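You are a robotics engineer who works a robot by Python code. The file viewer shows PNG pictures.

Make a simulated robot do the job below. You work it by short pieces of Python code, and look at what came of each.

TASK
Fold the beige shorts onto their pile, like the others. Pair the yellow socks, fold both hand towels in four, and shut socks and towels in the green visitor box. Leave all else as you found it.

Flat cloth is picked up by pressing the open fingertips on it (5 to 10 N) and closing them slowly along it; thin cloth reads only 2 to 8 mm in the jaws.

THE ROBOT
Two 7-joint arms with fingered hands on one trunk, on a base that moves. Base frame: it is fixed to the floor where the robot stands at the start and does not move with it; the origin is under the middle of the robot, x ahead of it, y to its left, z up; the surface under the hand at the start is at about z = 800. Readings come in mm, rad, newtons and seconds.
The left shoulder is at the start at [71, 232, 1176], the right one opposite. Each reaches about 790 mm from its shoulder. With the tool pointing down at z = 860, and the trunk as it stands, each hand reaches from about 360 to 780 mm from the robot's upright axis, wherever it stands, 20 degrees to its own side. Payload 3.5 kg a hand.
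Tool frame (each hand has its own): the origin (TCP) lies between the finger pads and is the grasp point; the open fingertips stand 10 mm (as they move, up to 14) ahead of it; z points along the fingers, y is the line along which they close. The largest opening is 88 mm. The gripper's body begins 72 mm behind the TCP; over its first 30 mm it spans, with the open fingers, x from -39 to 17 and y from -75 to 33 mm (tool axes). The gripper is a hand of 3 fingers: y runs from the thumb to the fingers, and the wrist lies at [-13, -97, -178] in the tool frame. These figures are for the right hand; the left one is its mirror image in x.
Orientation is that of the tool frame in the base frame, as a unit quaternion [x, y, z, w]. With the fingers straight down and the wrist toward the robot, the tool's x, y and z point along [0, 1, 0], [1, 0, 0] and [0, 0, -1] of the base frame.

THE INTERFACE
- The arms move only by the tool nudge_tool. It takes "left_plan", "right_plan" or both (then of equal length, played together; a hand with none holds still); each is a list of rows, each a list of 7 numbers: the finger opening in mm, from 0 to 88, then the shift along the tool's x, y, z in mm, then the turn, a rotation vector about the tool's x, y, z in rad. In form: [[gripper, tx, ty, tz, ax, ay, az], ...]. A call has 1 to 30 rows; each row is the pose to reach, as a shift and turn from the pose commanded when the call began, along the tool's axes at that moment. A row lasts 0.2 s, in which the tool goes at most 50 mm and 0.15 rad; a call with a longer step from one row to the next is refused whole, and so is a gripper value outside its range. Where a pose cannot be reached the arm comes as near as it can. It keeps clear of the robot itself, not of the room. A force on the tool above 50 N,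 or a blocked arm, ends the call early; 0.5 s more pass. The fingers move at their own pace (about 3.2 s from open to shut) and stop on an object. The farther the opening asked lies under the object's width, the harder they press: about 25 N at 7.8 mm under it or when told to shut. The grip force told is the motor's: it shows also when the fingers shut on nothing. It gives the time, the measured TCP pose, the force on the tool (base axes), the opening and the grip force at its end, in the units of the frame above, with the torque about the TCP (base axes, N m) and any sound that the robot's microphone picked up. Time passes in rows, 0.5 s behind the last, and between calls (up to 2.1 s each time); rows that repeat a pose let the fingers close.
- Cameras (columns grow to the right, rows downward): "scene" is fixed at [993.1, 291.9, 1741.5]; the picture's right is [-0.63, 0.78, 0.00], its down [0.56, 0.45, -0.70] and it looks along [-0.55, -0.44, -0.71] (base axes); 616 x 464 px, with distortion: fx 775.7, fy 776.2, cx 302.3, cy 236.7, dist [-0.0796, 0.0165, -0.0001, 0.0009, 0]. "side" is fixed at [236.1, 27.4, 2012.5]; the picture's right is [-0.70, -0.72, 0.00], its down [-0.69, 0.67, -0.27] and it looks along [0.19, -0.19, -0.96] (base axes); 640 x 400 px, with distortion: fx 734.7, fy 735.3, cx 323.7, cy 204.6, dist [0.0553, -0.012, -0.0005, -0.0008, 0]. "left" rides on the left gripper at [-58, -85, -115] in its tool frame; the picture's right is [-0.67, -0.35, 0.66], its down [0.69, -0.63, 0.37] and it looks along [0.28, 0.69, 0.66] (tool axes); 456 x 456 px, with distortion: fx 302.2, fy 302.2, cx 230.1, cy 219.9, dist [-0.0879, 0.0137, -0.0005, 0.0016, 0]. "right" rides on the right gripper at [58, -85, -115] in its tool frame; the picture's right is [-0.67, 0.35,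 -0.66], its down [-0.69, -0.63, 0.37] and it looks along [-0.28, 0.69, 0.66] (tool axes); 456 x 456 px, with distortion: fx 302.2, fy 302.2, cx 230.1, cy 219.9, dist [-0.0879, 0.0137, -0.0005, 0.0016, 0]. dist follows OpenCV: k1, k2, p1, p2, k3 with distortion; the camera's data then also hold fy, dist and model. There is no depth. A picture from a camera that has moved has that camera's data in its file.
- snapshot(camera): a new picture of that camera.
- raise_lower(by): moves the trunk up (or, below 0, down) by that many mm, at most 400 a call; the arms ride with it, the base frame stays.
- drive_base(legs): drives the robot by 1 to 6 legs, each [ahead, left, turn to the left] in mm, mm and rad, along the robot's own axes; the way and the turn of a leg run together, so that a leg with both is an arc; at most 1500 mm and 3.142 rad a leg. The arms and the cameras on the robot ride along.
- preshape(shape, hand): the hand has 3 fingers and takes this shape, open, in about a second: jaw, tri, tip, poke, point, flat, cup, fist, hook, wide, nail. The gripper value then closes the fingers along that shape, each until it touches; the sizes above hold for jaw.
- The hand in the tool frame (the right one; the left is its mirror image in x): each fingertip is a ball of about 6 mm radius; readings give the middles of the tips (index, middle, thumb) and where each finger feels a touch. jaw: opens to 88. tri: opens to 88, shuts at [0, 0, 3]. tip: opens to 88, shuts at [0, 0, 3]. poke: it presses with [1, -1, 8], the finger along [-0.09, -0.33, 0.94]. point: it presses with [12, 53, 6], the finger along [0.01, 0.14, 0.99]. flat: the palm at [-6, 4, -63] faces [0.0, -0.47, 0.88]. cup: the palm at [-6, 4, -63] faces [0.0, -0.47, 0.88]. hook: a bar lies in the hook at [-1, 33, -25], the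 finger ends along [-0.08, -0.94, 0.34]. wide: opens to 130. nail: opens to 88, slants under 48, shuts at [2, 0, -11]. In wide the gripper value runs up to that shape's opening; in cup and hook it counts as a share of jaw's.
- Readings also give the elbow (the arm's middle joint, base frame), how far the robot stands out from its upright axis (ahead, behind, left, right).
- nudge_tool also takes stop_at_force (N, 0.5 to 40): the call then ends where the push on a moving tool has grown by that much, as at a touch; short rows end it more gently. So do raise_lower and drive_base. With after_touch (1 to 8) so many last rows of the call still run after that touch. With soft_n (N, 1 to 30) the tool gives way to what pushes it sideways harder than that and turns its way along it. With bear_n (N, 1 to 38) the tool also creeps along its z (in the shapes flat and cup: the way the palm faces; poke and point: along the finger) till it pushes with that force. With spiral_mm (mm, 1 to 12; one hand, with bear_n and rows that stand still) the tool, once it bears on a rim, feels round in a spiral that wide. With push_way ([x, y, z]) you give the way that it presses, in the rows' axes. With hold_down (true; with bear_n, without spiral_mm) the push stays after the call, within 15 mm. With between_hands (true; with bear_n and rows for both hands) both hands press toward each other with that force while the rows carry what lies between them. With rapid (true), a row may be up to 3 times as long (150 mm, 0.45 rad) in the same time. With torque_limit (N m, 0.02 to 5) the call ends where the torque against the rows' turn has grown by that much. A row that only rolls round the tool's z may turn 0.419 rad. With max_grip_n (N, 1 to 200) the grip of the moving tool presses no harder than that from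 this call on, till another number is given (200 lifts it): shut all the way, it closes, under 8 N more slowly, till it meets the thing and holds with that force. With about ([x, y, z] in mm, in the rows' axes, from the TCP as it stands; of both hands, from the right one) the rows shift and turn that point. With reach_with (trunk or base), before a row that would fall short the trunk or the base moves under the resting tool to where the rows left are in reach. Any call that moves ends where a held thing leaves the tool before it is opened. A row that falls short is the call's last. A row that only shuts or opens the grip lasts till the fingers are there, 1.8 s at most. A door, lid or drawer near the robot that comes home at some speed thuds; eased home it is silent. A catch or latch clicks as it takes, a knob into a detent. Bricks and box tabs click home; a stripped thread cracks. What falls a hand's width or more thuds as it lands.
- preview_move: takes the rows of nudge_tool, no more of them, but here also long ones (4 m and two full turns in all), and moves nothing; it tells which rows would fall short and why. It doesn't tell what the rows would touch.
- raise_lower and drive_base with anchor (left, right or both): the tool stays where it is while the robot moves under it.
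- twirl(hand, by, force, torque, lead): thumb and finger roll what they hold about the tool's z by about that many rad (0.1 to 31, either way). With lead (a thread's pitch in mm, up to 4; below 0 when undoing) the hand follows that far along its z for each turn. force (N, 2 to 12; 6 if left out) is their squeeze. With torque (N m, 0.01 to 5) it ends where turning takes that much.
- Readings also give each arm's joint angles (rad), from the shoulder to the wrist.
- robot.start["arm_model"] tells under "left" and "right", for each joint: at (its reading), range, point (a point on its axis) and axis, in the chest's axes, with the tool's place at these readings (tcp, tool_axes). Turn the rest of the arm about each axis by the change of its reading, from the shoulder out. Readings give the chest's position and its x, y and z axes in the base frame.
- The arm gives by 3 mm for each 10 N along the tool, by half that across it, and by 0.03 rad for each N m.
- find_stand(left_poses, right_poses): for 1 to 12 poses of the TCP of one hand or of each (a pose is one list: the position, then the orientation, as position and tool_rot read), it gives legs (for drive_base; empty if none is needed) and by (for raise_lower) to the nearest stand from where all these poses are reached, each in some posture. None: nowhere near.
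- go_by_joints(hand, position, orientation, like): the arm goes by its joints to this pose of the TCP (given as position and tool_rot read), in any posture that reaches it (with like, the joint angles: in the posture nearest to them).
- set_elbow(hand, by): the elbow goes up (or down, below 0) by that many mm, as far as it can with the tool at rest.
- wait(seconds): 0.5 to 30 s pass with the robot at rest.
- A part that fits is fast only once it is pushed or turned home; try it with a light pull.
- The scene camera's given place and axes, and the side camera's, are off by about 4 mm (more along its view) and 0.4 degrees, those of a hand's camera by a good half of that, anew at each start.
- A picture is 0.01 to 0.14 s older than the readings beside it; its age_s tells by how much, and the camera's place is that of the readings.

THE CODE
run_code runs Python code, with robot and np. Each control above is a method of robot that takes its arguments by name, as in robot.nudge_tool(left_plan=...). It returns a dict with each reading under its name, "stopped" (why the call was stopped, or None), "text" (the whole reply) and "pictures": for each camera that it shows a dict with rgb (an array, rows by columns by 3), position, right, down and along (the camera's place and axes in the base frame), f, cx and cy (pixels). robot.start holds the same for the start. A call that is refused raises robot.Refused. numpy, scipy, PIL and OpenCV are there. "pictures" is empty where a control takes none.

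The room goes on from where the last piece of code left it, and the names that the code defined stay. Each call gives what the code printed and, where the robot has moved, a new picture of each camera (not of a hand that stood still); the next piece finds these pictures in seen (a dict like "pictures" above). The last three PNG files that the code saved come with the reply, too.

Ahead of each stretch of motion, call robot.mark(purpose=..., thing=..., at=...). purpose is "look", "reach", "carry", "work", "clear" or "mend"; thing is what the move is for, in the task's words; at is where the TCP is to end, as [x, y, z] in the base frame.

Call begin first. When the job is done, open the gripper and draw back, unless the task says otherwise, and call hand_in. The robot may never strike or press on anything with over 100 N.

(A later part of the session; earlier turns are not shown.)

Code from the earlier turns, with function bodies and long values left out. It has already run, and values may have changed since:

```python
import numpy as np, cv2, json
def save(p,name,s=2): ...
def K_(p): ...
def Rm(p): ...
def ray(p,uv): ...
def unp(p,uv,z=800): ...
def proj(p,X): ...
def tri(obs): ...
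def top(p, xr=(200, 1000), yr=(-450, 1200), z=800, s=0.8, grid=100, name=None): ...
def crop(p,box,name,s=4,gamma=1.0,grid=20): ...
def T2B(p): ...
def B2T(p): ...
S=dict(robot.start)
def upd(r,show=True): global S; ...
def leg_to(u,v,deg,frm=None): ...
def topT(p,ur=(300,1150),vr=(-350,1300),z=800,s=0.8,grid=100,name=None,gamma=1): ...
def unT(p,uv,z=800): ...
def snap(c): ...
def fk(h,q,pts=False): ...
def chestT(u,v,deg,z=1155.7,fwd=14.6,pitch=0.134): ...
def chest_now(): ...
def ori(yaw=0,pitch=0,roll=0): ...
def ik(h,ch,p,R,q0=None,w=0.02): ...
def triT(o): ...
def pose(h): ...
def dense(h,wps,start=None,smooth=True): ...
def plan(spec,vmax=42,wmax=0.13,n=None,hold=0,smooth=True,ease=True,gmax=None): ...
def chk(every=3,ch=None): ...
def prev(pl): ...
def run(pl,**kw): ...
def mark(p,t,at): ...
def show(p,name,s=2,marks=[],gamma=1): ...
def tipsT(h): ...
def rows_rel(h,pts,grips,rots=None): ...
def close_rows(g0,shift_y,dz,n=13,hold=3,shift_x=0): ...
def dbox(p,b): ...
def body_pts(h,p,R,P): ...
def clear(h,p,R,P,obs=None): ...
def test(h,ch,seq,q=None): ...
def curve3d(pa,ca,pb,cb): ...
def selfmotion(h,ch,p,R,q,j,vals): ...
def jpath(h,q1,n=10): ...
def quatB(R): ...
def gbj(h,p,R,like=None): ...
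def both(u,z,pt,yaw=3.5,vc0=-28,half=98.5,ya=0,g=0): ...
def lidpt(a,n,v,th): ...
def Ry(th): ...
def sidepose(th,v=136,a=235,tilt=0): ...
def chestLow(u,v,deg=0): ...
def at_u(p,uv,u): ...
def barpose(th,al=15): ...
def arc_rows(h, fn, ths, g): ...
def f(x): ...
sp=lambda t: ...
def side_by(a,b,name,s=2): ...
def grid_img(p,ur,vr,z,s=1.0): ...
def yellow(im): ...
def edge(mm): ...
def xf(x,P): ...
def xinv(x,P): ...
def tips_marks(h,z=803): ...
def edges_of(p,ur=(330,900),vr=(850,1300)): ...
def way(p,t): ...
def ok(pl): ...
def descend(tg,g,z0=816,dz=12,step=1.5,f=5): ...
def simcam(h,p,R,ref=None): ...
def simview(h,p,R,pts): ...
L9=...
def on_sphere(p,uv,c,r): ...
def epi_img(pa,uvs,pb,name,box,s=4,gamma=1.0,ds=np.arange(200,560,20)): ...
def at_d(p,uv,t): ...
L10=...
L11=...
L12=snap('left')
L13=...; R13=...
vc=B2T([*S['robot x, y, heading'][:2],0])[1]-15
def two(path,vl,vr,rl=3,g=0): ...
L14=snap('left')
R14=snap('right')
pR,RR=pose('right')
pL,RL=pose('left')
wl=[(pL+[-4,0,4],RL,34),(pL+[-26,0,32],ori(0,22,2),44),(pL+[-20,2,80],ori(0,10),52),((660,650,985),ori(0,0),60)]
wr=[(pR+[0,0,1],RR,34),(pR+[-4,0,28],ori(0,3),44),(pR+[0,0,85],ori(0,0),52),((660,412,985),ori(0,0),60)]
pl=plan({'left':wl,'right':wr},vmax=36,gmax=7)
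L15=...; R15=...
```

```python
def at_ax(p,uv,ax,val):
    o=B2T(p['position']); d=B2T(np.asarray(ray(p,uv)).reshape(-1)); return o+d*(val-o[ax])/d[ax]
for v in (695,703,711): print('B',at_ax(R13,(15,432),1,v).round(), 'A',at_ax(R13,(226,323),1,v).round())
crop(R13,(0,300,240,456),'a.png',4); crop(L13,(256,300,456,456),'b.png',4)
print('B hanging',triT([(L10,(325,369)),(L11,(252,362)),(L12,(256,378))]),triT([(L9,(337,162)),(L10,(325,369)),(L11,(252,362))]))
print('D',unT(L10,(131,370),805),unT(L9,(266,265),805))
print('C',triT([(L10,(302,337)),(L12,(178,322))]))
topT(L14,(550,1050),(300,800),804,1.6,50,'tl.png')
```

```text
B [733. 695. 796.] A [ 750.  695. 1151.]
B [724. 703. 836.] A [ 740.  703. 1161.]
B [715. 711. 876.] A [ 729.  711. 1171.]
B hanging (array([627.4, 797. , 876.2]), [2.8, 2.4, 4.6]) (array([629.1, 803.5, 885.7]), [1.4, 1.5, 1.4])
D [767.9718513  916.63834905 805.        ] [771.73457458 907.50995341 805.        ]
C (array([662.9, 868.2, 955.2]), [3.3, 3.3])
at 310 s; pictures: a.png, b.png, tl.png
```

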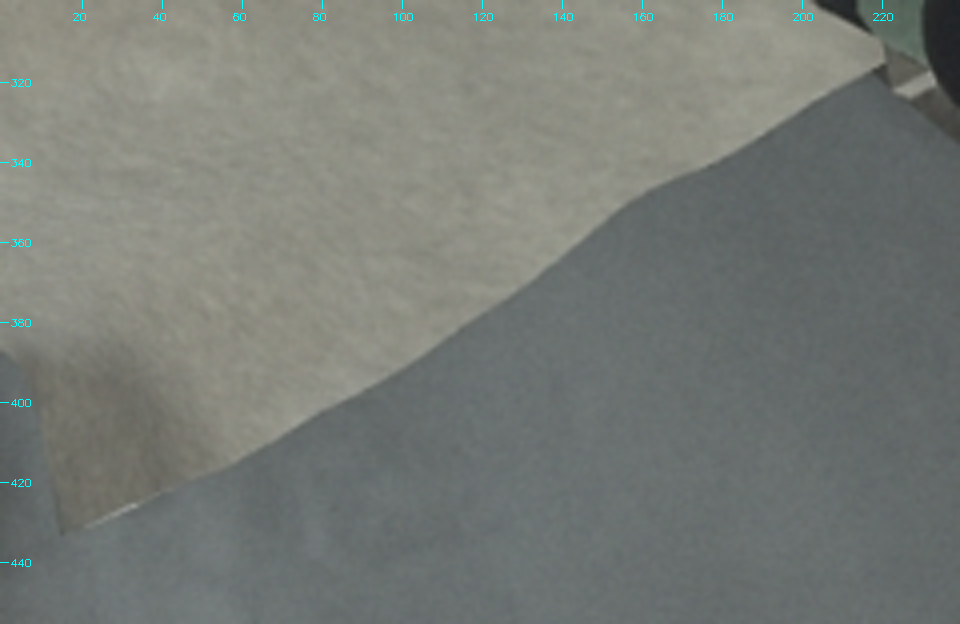

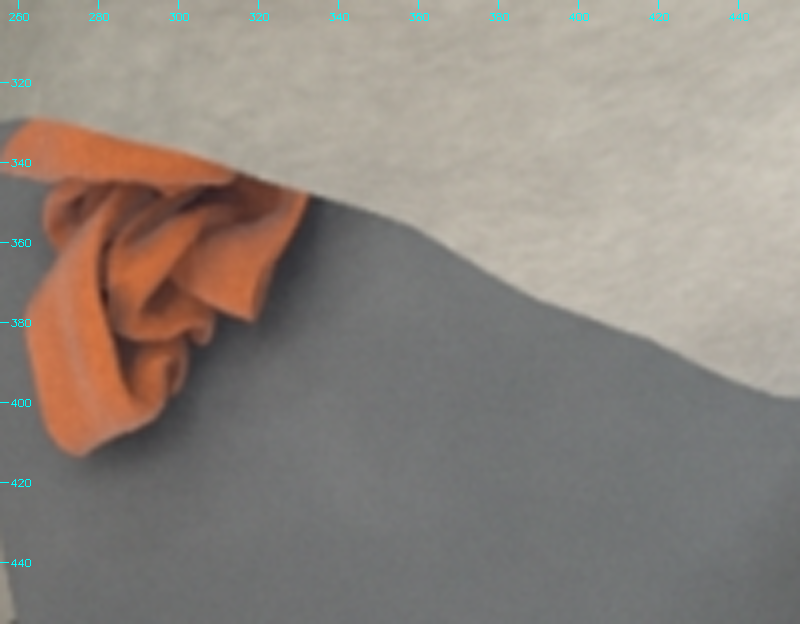

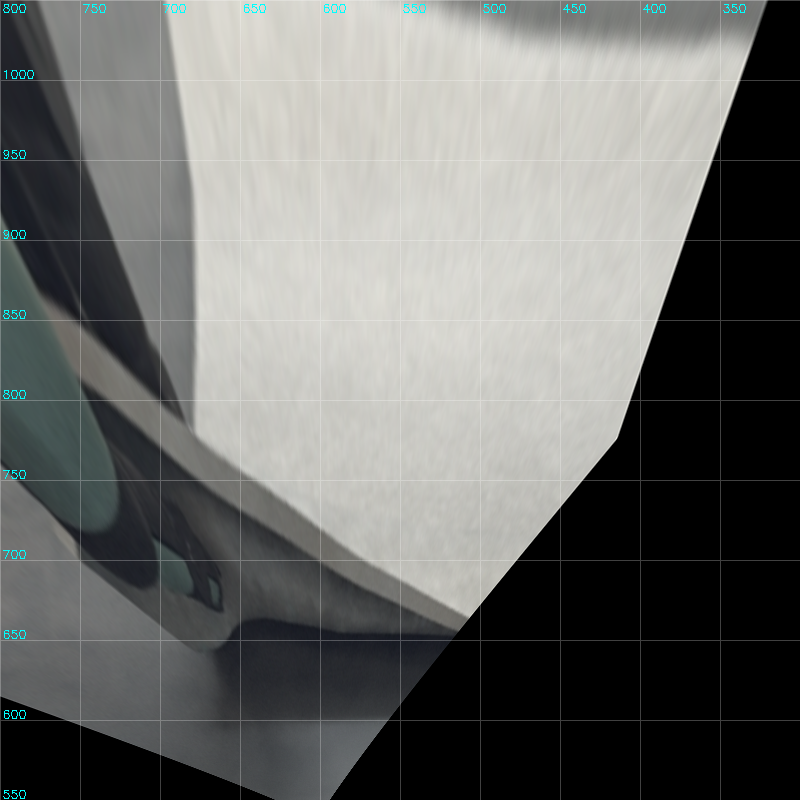

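```python
ch=chest_now()
seq=[((760,410,930),ori(0)),((777,410,812),ori(0)),((860,410,1030),ori(0,30)),((780,410,900),ori(0,40)),((680,410,835),ori(0,40)),((700,500,812),ori(90))]
print('mirror'); qm=test('right',ch,seq,np.array([1.6,0.9,-1.1,1.6,1.3,-1.6,1.6]))
print('now'); test('right',ch,seq)
print(robot.start['right_joint angles'],robot.start['left_joint angles'])
```

```text
mirror
right (760, 410, 930) err 0.0 0.0 [ 1.64  0.98 -1.06  1.66  1.55 -1.67  1.57] el [ 498.  166. 1064.] wr [ 663.  397. 1108.] {}
right (777, 410, 812) err 0.0 0.0 [ 1.45  0.88 -1.13  1.56  1.26 -1.43  1.51] el [ 498.  175. 1003.] wr [680. 397. 990.] {'box': (16, 'upper1.0'), 'table': (47, 'hand2')}
right (860, 410, 1030) err 0.0 0.0 [ 1.69  0.93 -1.02  1.52  0.98 -1.34  1.47] el [ 507.  183. 1072.] wr [ 687.  397. 1136.] {}
right (780, 410, 900) err 0.0 0.0 [ 1.28  0.98 -1.05  1.96  0.43 -1.47  1.9 ] el [468. 138. 976.] wr [591. 397. 974.] {'box': (-12, 'upper1.0')}
right (680, 410, 835) err 0.0 0.0 [ 1.02  0.98 -1.09  2.25  0.26 -1.73  2.06] el [426. 118. 921.] wr [491. 397. 909.] {'box': (-55, 'upper1.0'), 'table': (35, 'hand5')}
right (700, 500, 812) err 0.0 0.0 [ 1.16  0.44 -0.38  1.36  1.86 -1.92 -0.2 ] el [485. 259. 890.] wr [713. 403. 990.] {'box': (48, 'upper1.0'), 'table': (35, 'upper1.0')}
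now
right (760, 410, 930) err 0.0 0.0 [ 2.16  1.04 -1.82  1.66 -2.11  1.15 -2.22] el [ 481.  186. 1177.] wr [ 663.  397. 1108.] {}
right (777, 410, 812) err 0.0 0.0 [ 1.92  0.92 -1.84  1.57 -2.31  0.99 -2.02] el [ 510.  200. 1110.] wr [680. 397. 990.] {'table': (47, 'hand2')}
right (860, 410, 1030) err 0.0 0.0 [ 2.15  1.   -1.75  1.52 -2.62  1.01 -1.94] el [ 487.  196. 1177.] wr [ 687.  397. 1136.] {}
right (780, 410, 900) err 16.1 0.21 [ 2.49  0.61 -2.54  1.84 -2.83  1.1  -0.97] el [ 482.  314. 1238.] wr [ 612.  436. 1012.] {}
right (680, 410, 835) err 29.5 0.29 [ 2.49  0.34 -2.54  2.12 -2.83  1.52 -0.79] el [ 482.  394. 1221.] wr [507. 474. 947.] {'table': (35, 'hand5')}
right (700, 500, 812) err 0.0 0.0 [ 2.18  0.68 -2.34  1.37 -2.83 -0.75 -1.41] el [ 518.  278. 1160.] wr [713. 403. 990.] {'table': (47, 'hand2')}
[0.983, 1.662, -0.572, 2.189, -2.232, 1.48, -2.669] [1.988, 0.901, -1.471, 2.201, 1.777, -1.737, 2.32]
at 310 s; pictures: none, as the robot has not moved
```

```python
gL=np.array([789,645.]); gR=np.array([778,409.])
pl=plan({'left':[((770,646,880),ori(-2.4),60),((*gL,826),ori(-2.4),60)],'right':[((760,410,880),ori(-2.4),60),((*gR,826),ori(-2.4),60)]})
def pair(c,z,psi,sep,pitch=0,roll=0):
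    x=np.array([-np.sin(np.radians(psi)),np.cos(np.radians(psi))]); c=np.array(c,float)
    return (np.r_[c+x*sep/2,z],ori(psi,pitch,-roll)),(np.r_[c-x*sep/2,z],ori(psi,pitch,roll))
for psi in (30,38):
    y=np.array([np.cos(np.radians(psi)),np.sin(np.radians(psi))]); c0=np.array([600,570.])
    a=pair(c0,1030,psi,236,0); b=pair(c0+y*175,824,psi,236,-15)
    print(psi); test('left',ch,[a[0],b[0]]); test('right',ch,[a[1],b[1]])
    m=pair(c0+y*105,812,psi-90,150,0,12); test('left',ch,[m[0]]); test('right',ch,[m[1]])
if ok(pl):
    mark('reach','white hand towel (middle line)',(783,527,826))
    r=run(pl); L16=snap('left'); R16=snap('right'); show(L16,'l.png',2,tips_marks('left',804)); show(R16,'r.png',2,tips_marks('right',804))
```

```text
30
left [ 541.          672.19099765 1030.        ] err 0.0 0.0 [ 2.31  1.09 -1.37  2.26  2.45 -2.28  2.94] el [ 443.  921. 1224.] wr [ 451.  635. 1208.] {}
left [692.55444566 759.69099765 824.        ] err 0.0 0.0 [ 1.65  1.1  -1.38  1.76  1.72 -1.67  2.09] el [ 468.  968. 1069.] wr [ 645.  747. 1021.] {'table': (50, 'hand2')}
right [ 659.          467.80900235 1030.        ] err 0.0 0.0 [ 2.31  1.19 -1.64  1.91 -1.81  1.16 -2.69] el [ 441.  158. 1216.] wr [ 581.  408. 1208.] {}
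right [810.55444566 555.30900235 824.        ] err 10.9 0.1 [ 1.98  0.44 -1.85  0.91 -1.57  0.97 -2.97] el [ 535.  342. 1092.] wr [ 747.  520. 1016.] {'table': (50, 'hand2')}
left [755.88457268 660.         812.        ] err 0.0 0.0 [ 1.24  0.54 -0.41  1.12  1.82 -1.7   0.01] el [488. 867. 919.] wr [750. 769. 983.] {'table': (44, 'hand2')}
right [625.98076211 585.         812.        ] err 0.0 0.0 [ 2.12  0.3  -1.83  1.6  -2.33  1.9  -0.88] el [ 521.  394. 1125.] wr [535. 644. 983.] {'table': (44, 'hand2')}
38
left [ 527.35194591  662.98526893 1030.        ] err 0.0 0.0 [ 2.58  1.03 -1.65  2.24  2.47 -2.08  2.97] el [ 417.  892. 1274.] wr [ 443.  613. 1208.] {}
left [665.25382779 770.72602711 824.        ] err 0.0 0.0 [ 1.89  1.17 -1.72  1.88  1.76 -1.52  2.28] el [ 459.  968. 1120.] wr [ 620.  751. 1021.] {'table': (50, 'hand2')}
right [ 672.64805409  477.01473107 1030.        ] err 0.0 0.0 [ 2.25  1.16 -1.58  1.82 -1.72  1.13 -2.9 ] el [ 453.  163. 1204.] wr [ 604.  407. 1208.] {}
right [810.54993597 584.75548926 824.        ] err 17.8 0.16 [ 2.    0.4  -1.86  0.94 -1.57  0.89 -2.97] el [ 534.  354. 1095.] wr [ 734.  542. 1012.] {'table': (50, 'hand2')}
left [741.84193565 680.81906556 812.        ] err 0.0 0.0 [ 1.14  0.62 -0.4   1.31  1.77 -1.64  0.18] el [468. 899. 905.] wr [721. 788. 983.] {'table': (44, 'hand2')}
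right [623.64032261 588.46984426 812.        ] err 0.0 0.0 [ 2.12  0.33 -1.82  1.67 -2.39  1.85 -0.93] el [ 523.  385. 1126.] wr [525. 634. 983.] {'table': (44, 'hand2')}
rows 7 every row is in reach
t 311.8 stopped None
  left T [789.4 644.3 826. ] F [ 0.6  0.4 -0.2] w 62.5 g 0.0 elb [498. 869. 949.]
  right T [778.1 409.8 825.8] F [-0.8  2.4  1.7] w 62.1 g 0.0 elb [ 506.  202. 1126.]
  base T [114.  545.5] 0.6 trunk [-134.0, 321.0] chest [ 173.  547. 1048.] pitch -0.2724
   ["left joints allow a turn about the tool's z of: [1.571, -1.396]", "right joints allow a turn about the tool's z of: [1.745, -0.524]"]
at 312 s; pictures: scene, right, left, side, l.png, r.png
```

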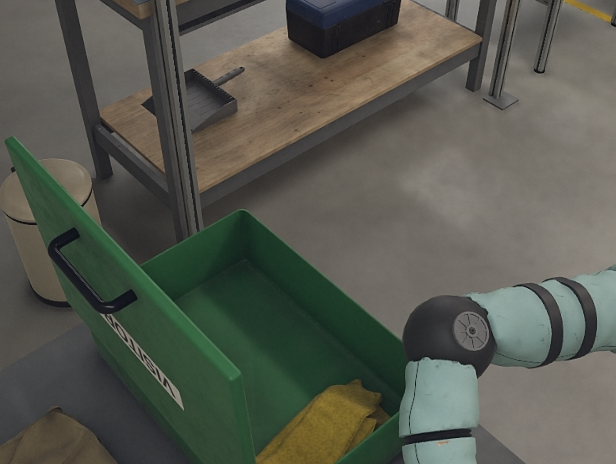

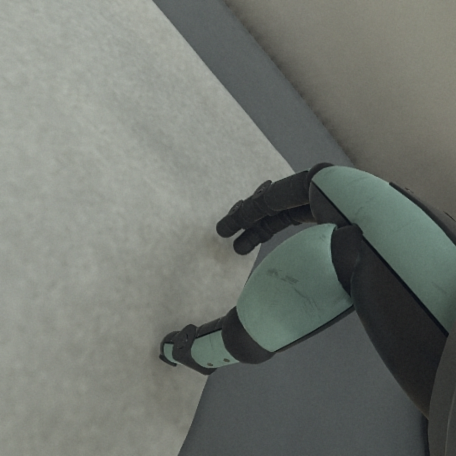

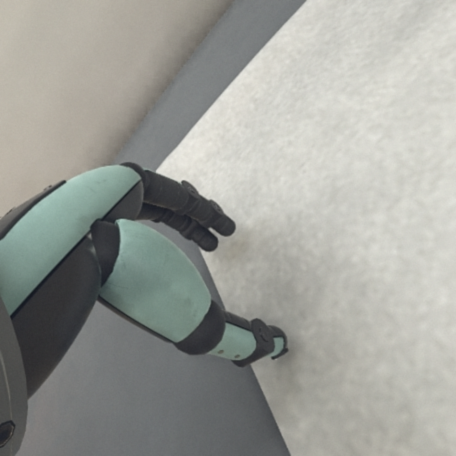

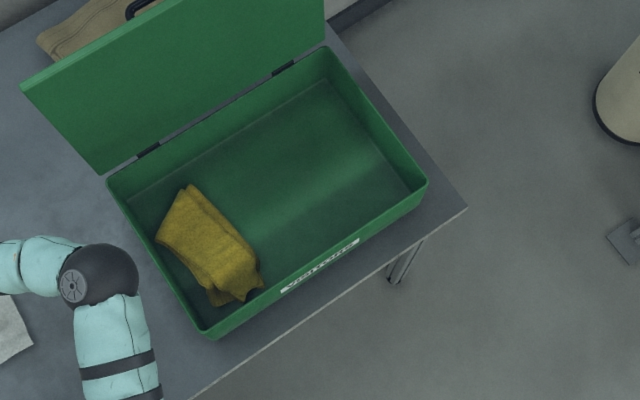

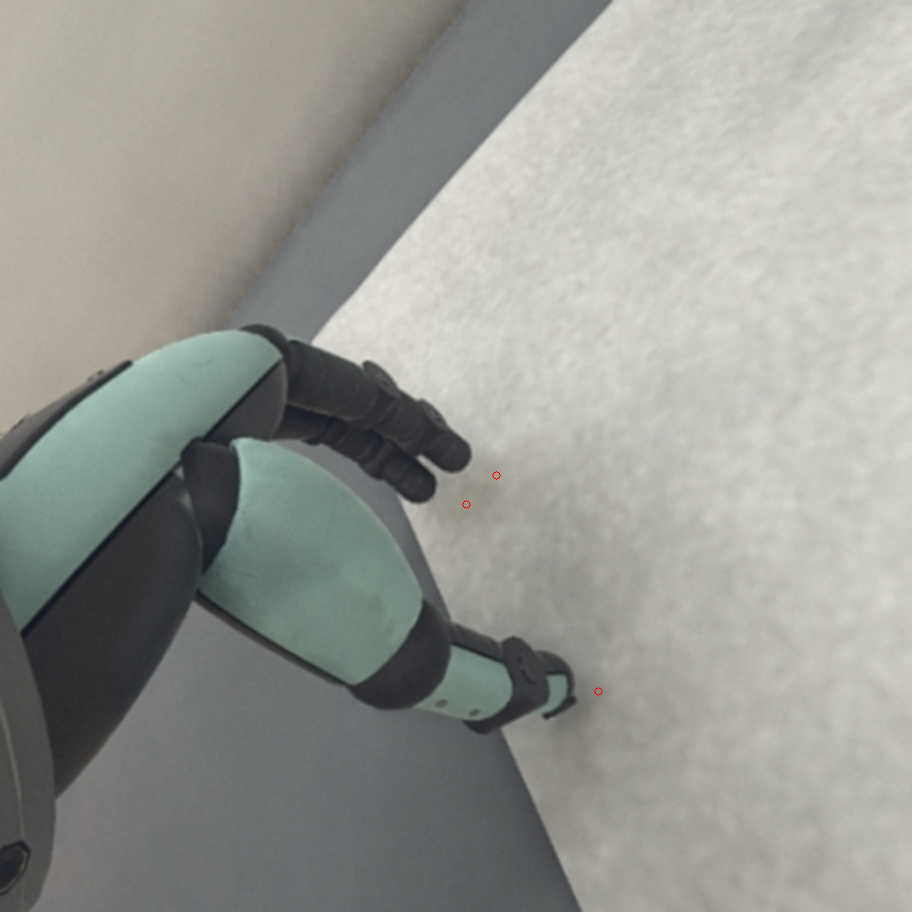

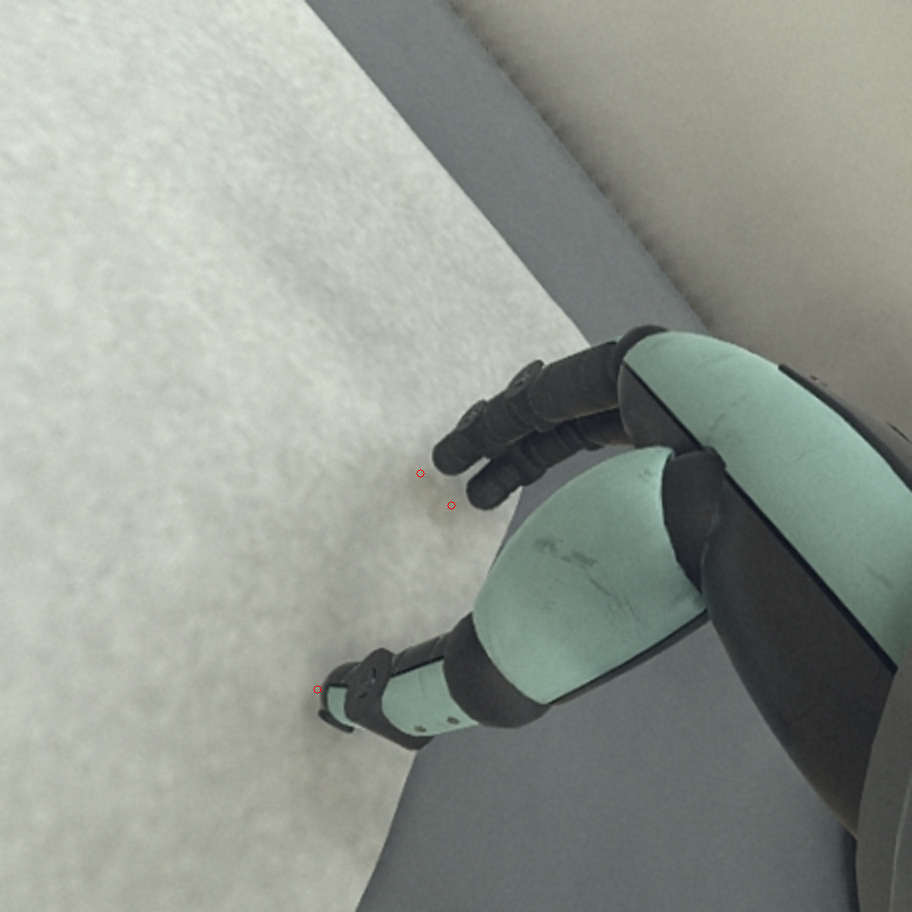

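```python
mark('work','white hand towel (pinch the middle line)',(783,527,812))
r=descend({'left':(789,644),'right':(778,410)},60,z0=818,dz=14)
if r['stopped'] and pose('right')[0][2]<816.5:
    dl=1.8+(0 if S['left_wrist_force'][2]>1.0 else 0.8); dr=1.8+(0 if S['right_wrist_force'][2]>2.5 else 0.8)
    r=run({'left_plan':close_rows(60,0,dl,n=12),'right_plan':close_rows(60,0,dr,n=12)}); print(S['left_fingertips'],S['right_fingertips'])
for psi,c0 in [(15,(610,560)),(20,(600,545)),(24,(595,540))]:
    y=np.array([np.cos(np.radians(psi)),np.sin(np.radians(psi))]); c0=np.array(c0,float)
    a=pair(c0,1030,psi,234,0); b=pair(c0+y*170,824,psi,234,-15)
    print(psi); test('left',ch,[a[0],b[0]]); test('right',ch,[a[1],b[1]])
    m=pair(c0+y*105,812,psi-90,150,0,12); test('left',ch,[m[0]]); test('right',ch,[m[1]])
```

```text
t 314.2 stopped stopped in row 10 (left hand): the force on the tool changed by as much as was asked; the commanded pose now lies on the row's line, as far along as the tool got
  left T [789.2 644.  813.4] F [ 0.6 -0.9  1.6] w 41.1 g 2.8 elb [496. 868. 943.]
  right T [778.5 410.6 813.1] F [-0.6  1.3  4.3] w 48.3 g 2.4 elb [ 509.  205. 1118.]
  base T [114.  545.5] 0.6 trunk [-134.0, 321.0] chest [ 172.  547. 1048.] pitch -0.272
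   ["left joints allow a turn about the tool's z of: [1.571, -1.396]", "right joints allow a turn about the tool's z of: [1.745, -0.524]", "stopped in row 10 (left hand): the force on the tool changed by as much as was asked; the commanded pose now lies on the row's line, as far along as the tool got"]
t 319.4 stopped None
  left T [788.8 643.6 812.5] F [ 0.1 -1.1  2.3] w 7.8 g 25.0 elb [496. 868. 942.]
  right T [777.5 410.2 812.1] F [-0.8  1.5  5.9] w 6.1 g 24.9 elb [ 509.  204. 1118.]
  base T [114.  545.5] 0.6 trunk [-134.0, 321.0] chest [ 171.  547. 1048.] pitch -0.2715
   ['left_mean force: [-0.2, -1.42, 1.87]', 'right_mean force: [0.02, 1.75, 3.47]', "left joints allow a turn about the tool's z of: [1.571, -1.396]", "right joints allow a turn about the tool's z of: [1.745, -0.524]"]
[[-6.0, 9.9, 2.7], [8.6, 8.7, 2.7], [-0.2, -2.4, -0.6]] [[7.6, 8.5, 2.5], [-8.3, 8.8, 2.0], [1.2, -1.7, 0.2]]
15
left [ 579.71817172  673.01332168 1030.        ] err 0.0 0.0 [ 2.18  1.16 -1.29  2.21  2.18 -2.09  2.46] el [ 445.  945. 1196.] wr [ 483.  660. 1208.] {}
left [743.92556219 717.01255934 824.        ] err 0.0 0.0 [ 1.66  0.92 -1.34  1.48  1.69 -1.57  1.7 ] el [ 497.  923. 1053.] wr [ 695.  717. 1021.] {'table': (50, 'hand2')}
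right [ 640.28182828  446.98667832 1030.        ] err 0.0 0.0 [ 2.39  1.23 -1.69  2.03 -1.96  1.31 -2.38] el [ 426.  151. 1228.] wr [ 550.  410. 1208.] {}
right [804.48921875 490.98591599 824.        ] err 0.0 0.0 [ 1.89  0.57 -1.67  0.95 -1.79  1.17 -2.9 ] el [ 537.  298. 1080.] wr [ 762.  466. 1021.] {'table': (50, 'hand2')}
left [783.86664873 606.58742812 812.        ] err 0.0 0.0 [ 1.56  0.27 -0.28  0.41  1.76 -1.79 -0.46] el [524. 764. 990.] wr [806. 713. 983.] {'table': (44, 'hand2')}
right [638.97777479 567.76457135 812.        ] err 0.0 0.0 [ 2.13  0.27 -1.87  1.47 -2.21  1.95 -0.81] el [ 519.  402. 1123.] wr [566. 649. 983.] {'table': (44, 'hand2')}
20
left [ 559.98364323  654.94403663 1030.        ] err 0.0 0.0 [ 2.33  1.09 -1.43  2.22  2.25 -2.07  2.63] el [ 441.  919. 1227.] wr [ 465.  634. 1208.] {}
left [719.73138876 713.087461   824.        ] err 0.0 0.0 [ 1.74  0.96 -1.47  1.61  1.72 -1.55  1.89] el [ 494.  928. 1076.] wr [ 671.  709. 1021.] {'table': (50, 'hand2')}
right [ 640.01635677  435.05596337 1030.        ] err 0.0 0.0 [ 2.36  1.29 -1.67  2.04 -1.92  1.26 -2.51] el [ 419.  136. 1220.] wr [ 553.  390. 1208.] {}
right [799.7641023  493.19938773 824.        ] err 0.0 0.0 [ 1.93  0.57 -1.76  0.97 -1.66  1.1  -2.97] el [ 536.  298. 1090.] wr [ 759.  465. 1021.] {'table': (50, 'hand2')}
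left [769.14467174 606.5636258  812.        ] err 0.0 0.0 [ 1.39  0.34 -0.34  0.8   1.78 -1.78 -0.19] el [511. 800. 944.] wr [782. 715. 983.] {'table': (44, 'hand2')}
right [628.19077862 555.2606043  812.        ] err 0.0 0.0 [ 2.13  0.34 -1.86  1.61 -2.25  1.92 -0.79] el [ 522.  384. 1130.] wr [548. 629. 983.] {'table': (44, 'hand2')}
24
left [ 547.41181276  646.88481854 1030.        ] err 0.0 0.0 [ 2.43  1.05 -1.51  2.22  2.31 -2.05  2.73] el [ 435.  903. 1247.] wr [ 454.  619. 1208.] {}
left [702.71454056 716.03004787 824.        ] err 0.0 0.0 [ 1.8   1.   -1.56  1.69  1.74 -1.53  2.02] el [ 489.  933. 1092.] wr [ 654.  708. 1021.] {'table': (50, 'hand2')}
right [ 642.58818724  433.11518146 1030.        ] err 0.0 0.0 [ 2.33  1.3  -1.65  2.02 -1.87  1.22 -2.6 ] el [ 419.  131. 1214.] wr [ 559.  382. 1208.] {}
right [797.89091504 502.26041078 824.        ] err 2.6 0.02 [ 1.97  0.57 -1.85  1.01 -1.57  1.02 -2.97] el [ 535.  303. 1100.] wr [ 753.  472. 1020.] {'table': (50, 'hand2')}
left [759.43818238 613.21259575 812.        ] err 0.0 0.0 [ 1.32  0.4  -0.38  0.97  1.78 -1.75 -0.07] el [502. 822. 927.] wr [765. 722. 983.] {'table': (44, 'hand2')}
right [622.40636373 552.20209929 812.        ] err 0.0 0.0 [ 2.13  0.36 -1.86  1.68 -2.29  1.9  -0.79] el [ 523.  376. 1133.] wr [538. 621. 983.] {'table': (44, 'hand2')}
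at 319 s; pictures: scene, right, left, side
```

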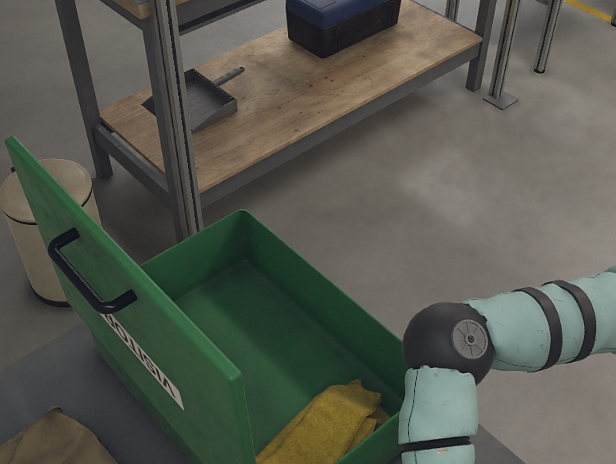

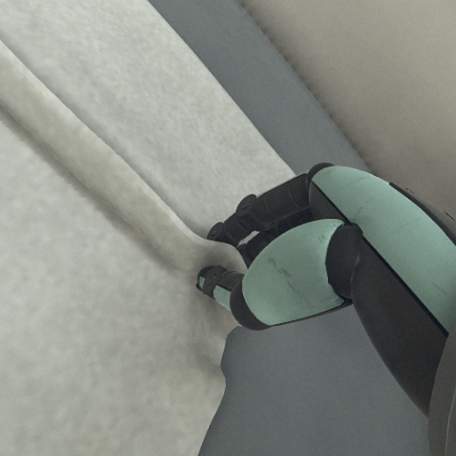

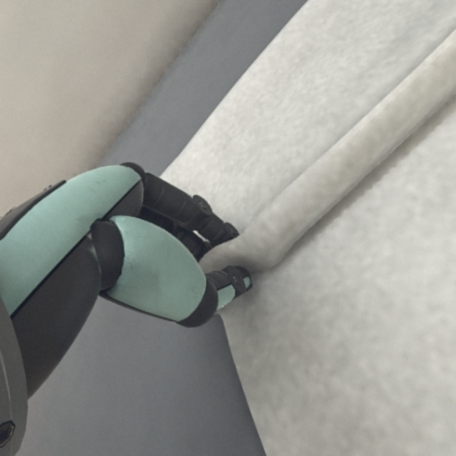

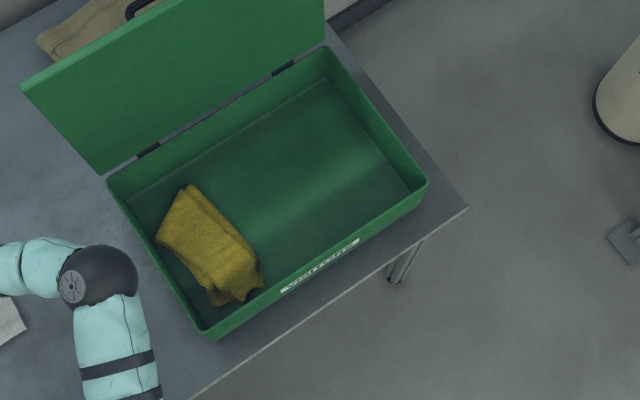

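```python
def pairplan(seq,g=0,**kw):
    wl=[];wr=[]
    for c,z,psi,sep,pitch,roll in seq:
        a,b=pair(c,z,psi,sep,pitch,roll); wl.append((a[0],a[1],g)); wr.append((b[0],b[1],g))
    return plan({'left':wl,'right':wr},**kw)
pl=pairplan([((775,527),860,-2.4,234,0,0),((720,535),960,3,235,0,0),((640,548),1040,14,235,0,0),((612,550),1050,18,235,0,0)],vmax=28)
if ok(pl):
    mark('work','white hand towel (first fold)',(612,550,1050))
    r=run(pl); L17=snap('left'); R17=snap('right'); sd=snap('side'); show(L17,'l.png',2); show(R17,'r.png',2)
```

```text
rows 15 every row is in reach
t 322.9 stopped None
  left T [ 577.   662.3 1048.8] F [ 0.9 -2.  -0.7] w 6.5 g 24.7 elb [ 455.  930. 1191.]
  right T [ 648.8  437.4 1048.3] F [-0.4  2.7 -0.1] w 5.8 g 24.9 elb [ 415.  145. 1233.]
  base T [114.  545.5] 0.6 trunk [-134.0, 321.0] chest [ 171.  547. 1048.] pitch -0.2714
   ["left joints allow a turn about the tool's z of: [2.269, -1.047]", "right joints allow a turn about the tool's z of: [5.76, -0.349]"]
at 324 s; pictures: scene, right, left, side, l.png, r.png
```

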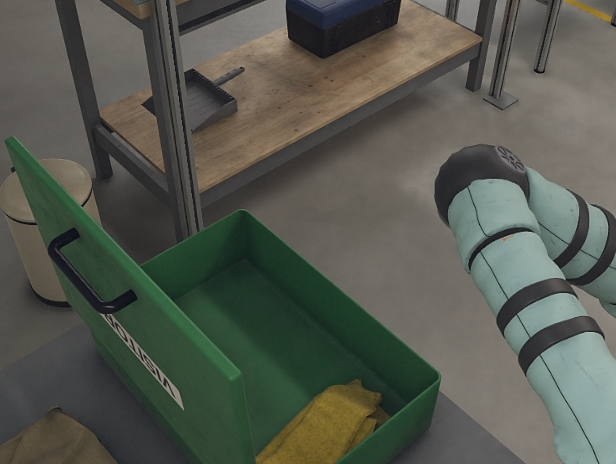

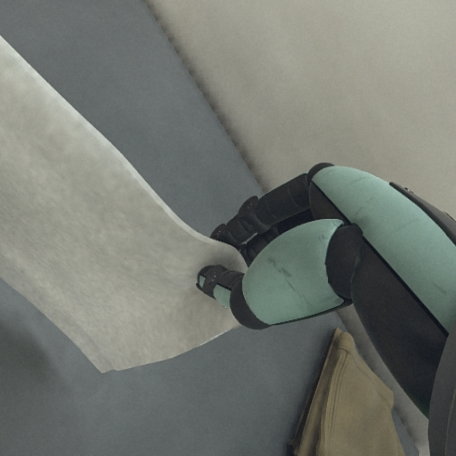

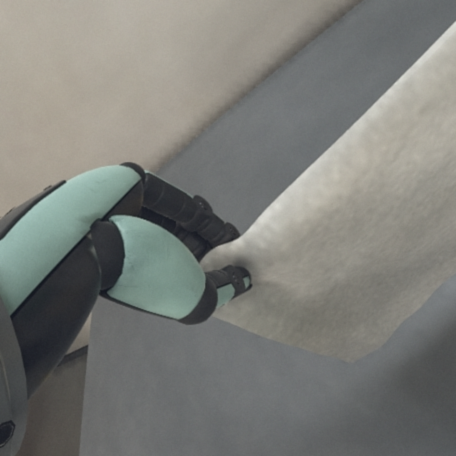

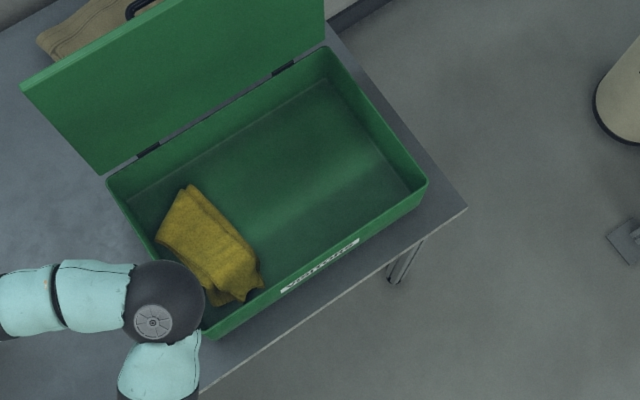

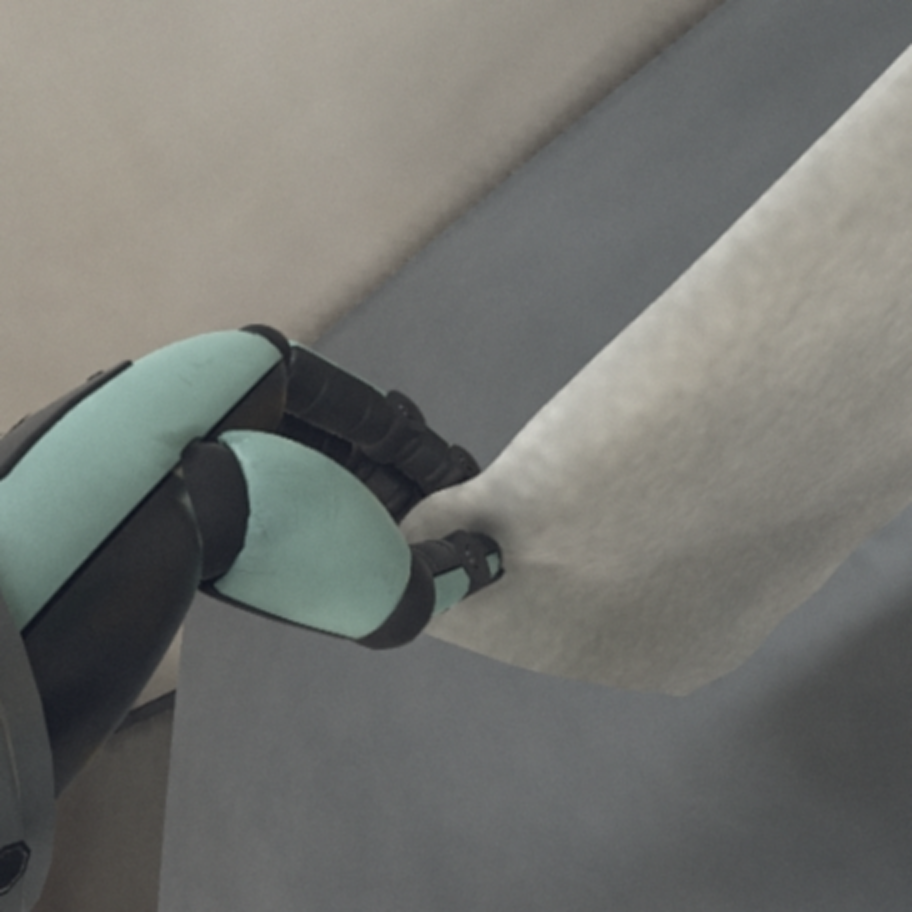

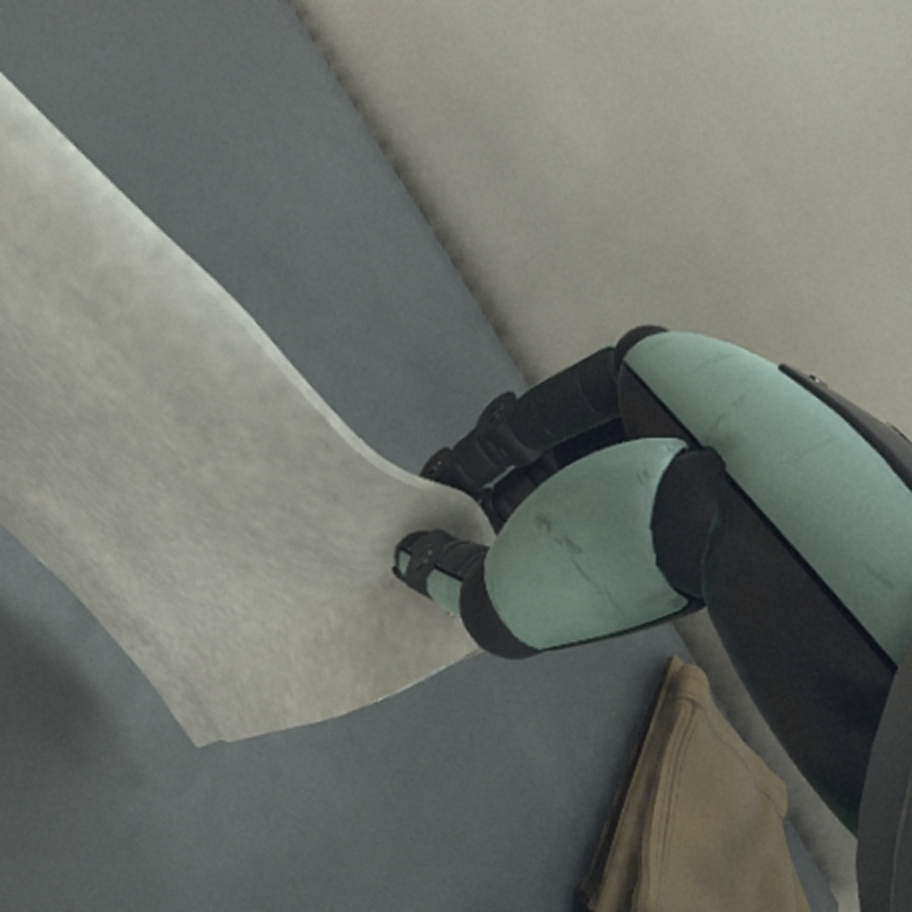

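```python
y=np.array([np.cos(np.radians(18)),np.sin(np.radians(18))]); c0=np.array([606,548.])
pl=pairplan([(c0,1010,18,235,-6,0),(c0+y*25,970,18,235,-12,0),(c0+y*105,895,18,235,-15,0),(c0+y*160,842,18,235,-15,0),(c0+y*182,825,18,235,-15,0)],vmax=22)
if ok(pl):
    mark('work','white hand towel (lay the first fold down)',(*(c0+y*182),825))
    r=run(pl); print(S['left_joint angles'],S['right_joint angles']); L18=snap('left'); R18=snap('right'); show(L18,'l.png',2); show(R18,'r.png',2)
```

```text
rows 16 right hand would fall short: row 16 (row 16: joint 7 at its end (1 is at the shoulder); short by 4.0 mm and 0.0 rad; another posture of the arm reaches the last pose; with reach_with the robot looks for a place from which the rows are in reach)
at 325 s; pictures: scene, side
```

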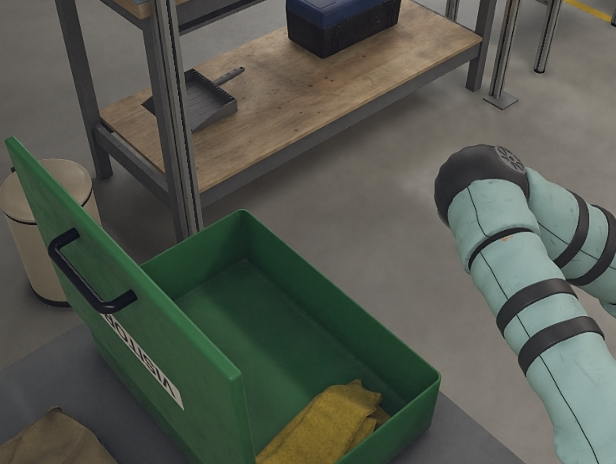

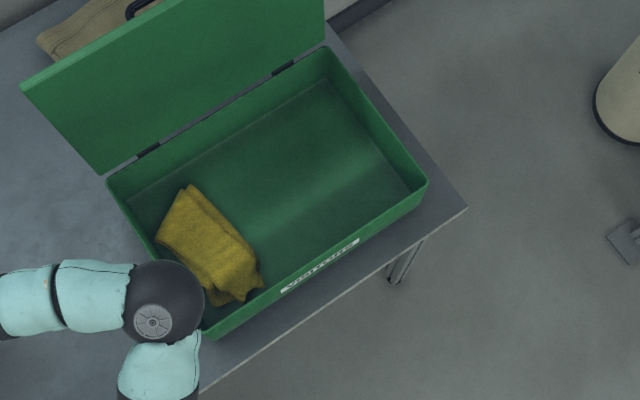

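```python
c0=np.array([600,548.])
pl=pairplan([(c0,1010,18,235,-6,0),(c0+y*25,970,18,235,-12,0),(c0+y*105,895,18,235,-12,0),(c0+y*158,842,18,235,-11,0),(c0+y*178,825,18,235,-11,0)],vmax=22)
if ok(pl):
    mark('work','white hand towel (lay the first fold down)',(*(c0+y*178),825))
    r=run(pl); print(S['left_joint angles'],S['right_joint angles']); L18=snap('left'); R18=snap('right'); show(L18,'l.png',2); show(R18,'r.png',2)
```

```text
rows 16 every row is in reach
t 328.2 stopped None
  left T [732.7 717.  825.1] F [-0.1 -3.2 -1.5] w 6.3 g 25.4 elb [485. 931. 998.]
  right T [805.9 492.  824.6] F [-1.6  3.   2.5] w 5.8 g 25.4 elb [ 532.  284. 1095.]
  base T [114.  545.5] 0.6 trunk [-134.0, 321.0] chest [ 172.  548. 1049.] pitch -0.2718
   ["left joints allow a turn about the tool's z of: [2.269, -1.396]", "right joints allow a turn about the tool's z of: [1.047, 0.0]"]
[1.422, 0.874, -0.993, 1.62, 1.55, -1.88, 1.888] [1.929, 0.621, -1.752, 1.072, -1.754, 1.033, -2.815]
at 328 s; pictures: scene, right, left, side, l.png, r.png
```

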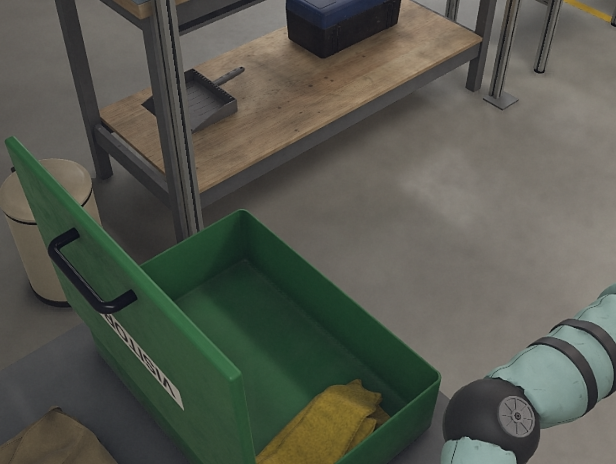

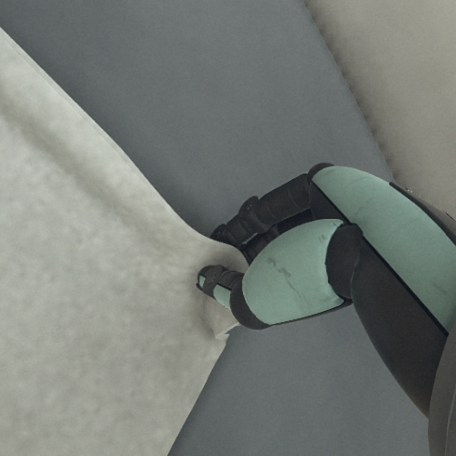

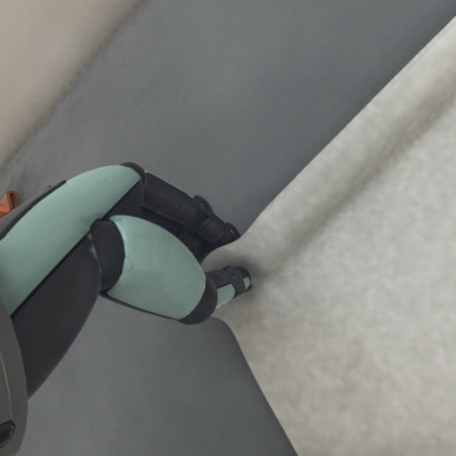

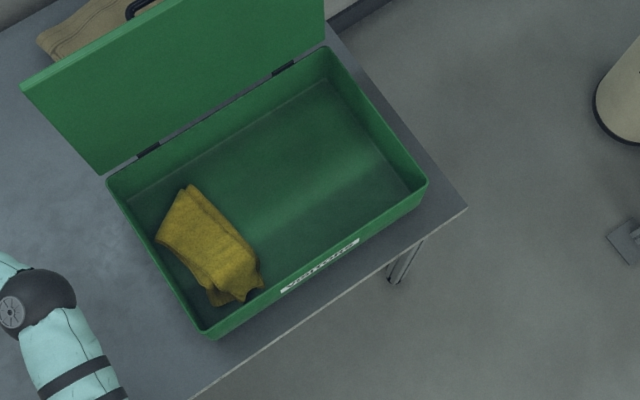

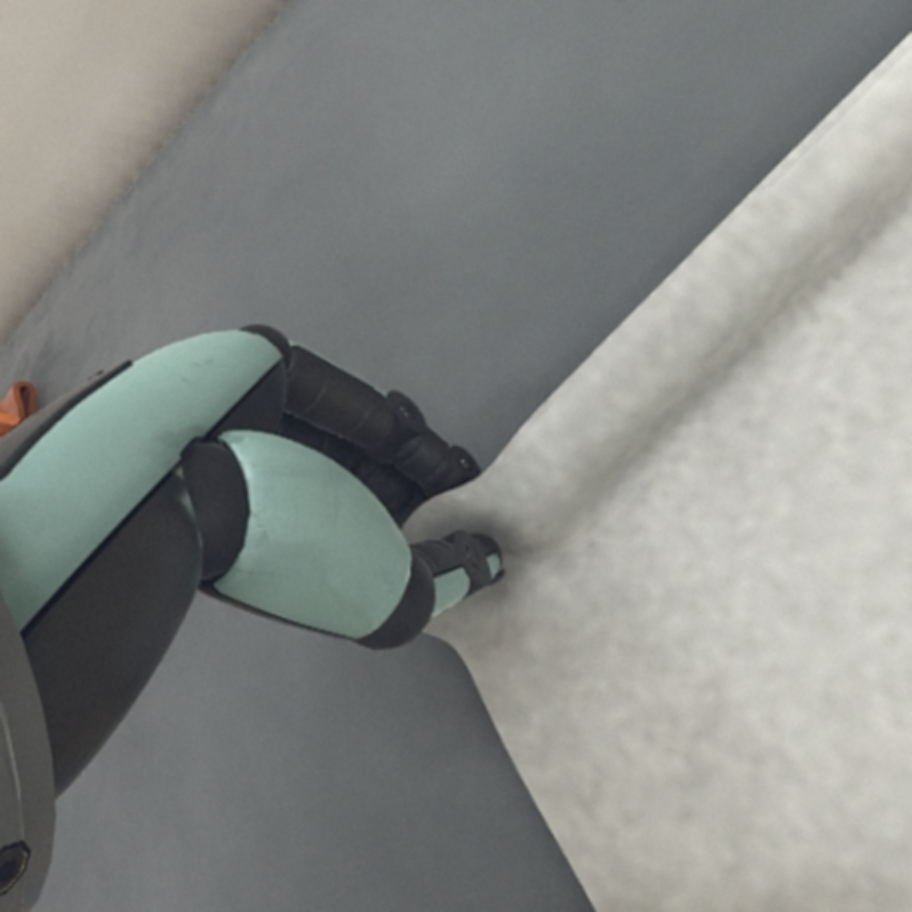

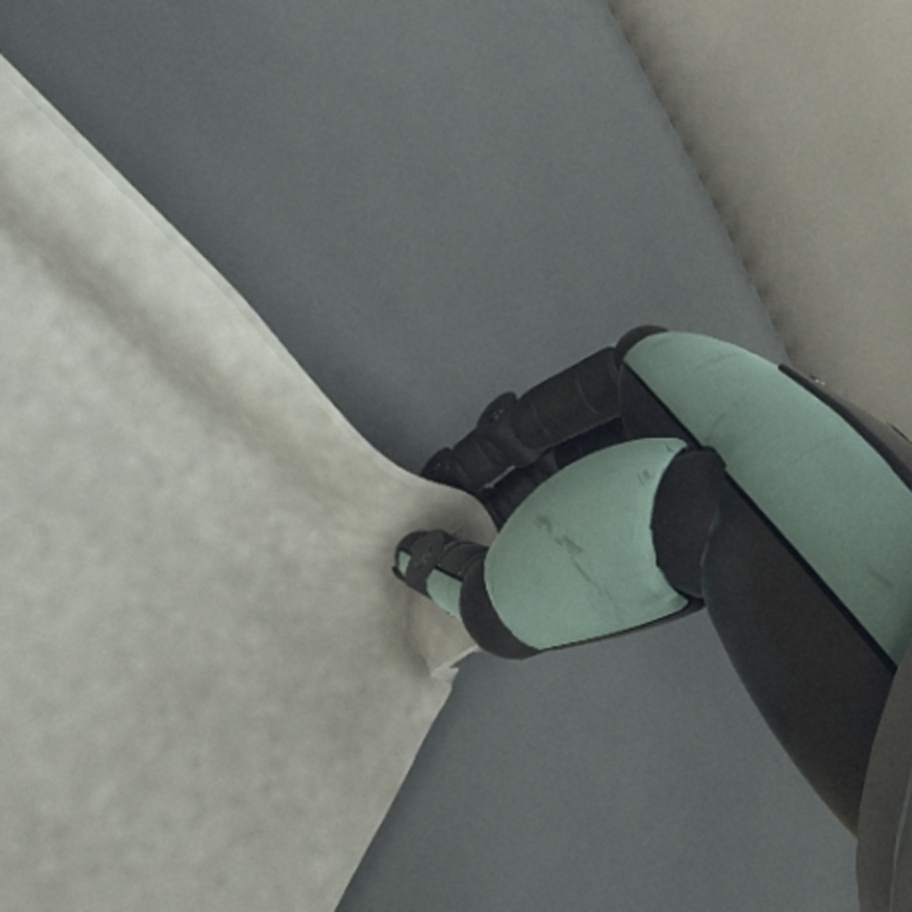

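```python
ce=c0+y*178
wl=[];wr=[]
for c,z,psi,sep,pitch,roll,g in [(ce+y*3,826,18,233,-11,0,40),(ce+y*6,858,17,233,-7,0,50),(ce-y*40,930,5,240,0,0,60),((665,590),975,-20,240,0,0,60)]:
    a,b=pair(c,z,psi,sep,pitch,roll); wl.append((a[0],a[1],g)); wr.append((b[0],b[1],g))
pl=plan({'left':wl,'right':wr},vmax=38,gmax=8)
if ok(pl):
    mark('reach','white hand towel (second fold line)',(701,581,826))
    r=run(pl); L19=snap('left'); R19=snap('right')
    topT(L19,(480,930),(350,850),808,1.7,50,'tl.png'); topT(R19,(480,930),(350,850),808,1.7,50,'tr.png')
```

```text
rows 15 every row is in reach
t 331.7 stopped None
  left T [705.6 703.7 975.2] F [-0.7 -1.2 -0.1] w 59.7 g 0.0 elb [ 465.  968. 1044.]
  right T [623.7 476.5 974.8] F [0.3 1.9 0.1] w 60.9 g 0.1 elb [ 454.  236. 1255.]
  base T [114.  545.5] 0.6 trunk [-134.0, 321.0] chest [ 172.  548. 1049.] pitch -0.271
   ["left joints allow a turn about the tool's z of: [1.745, -1.92]", "right joints allow a turn about the tool's z of: [4.887, -1.222]"]
at 332 s; pictures: scene, right, left, side, tl.png, tr.png
```

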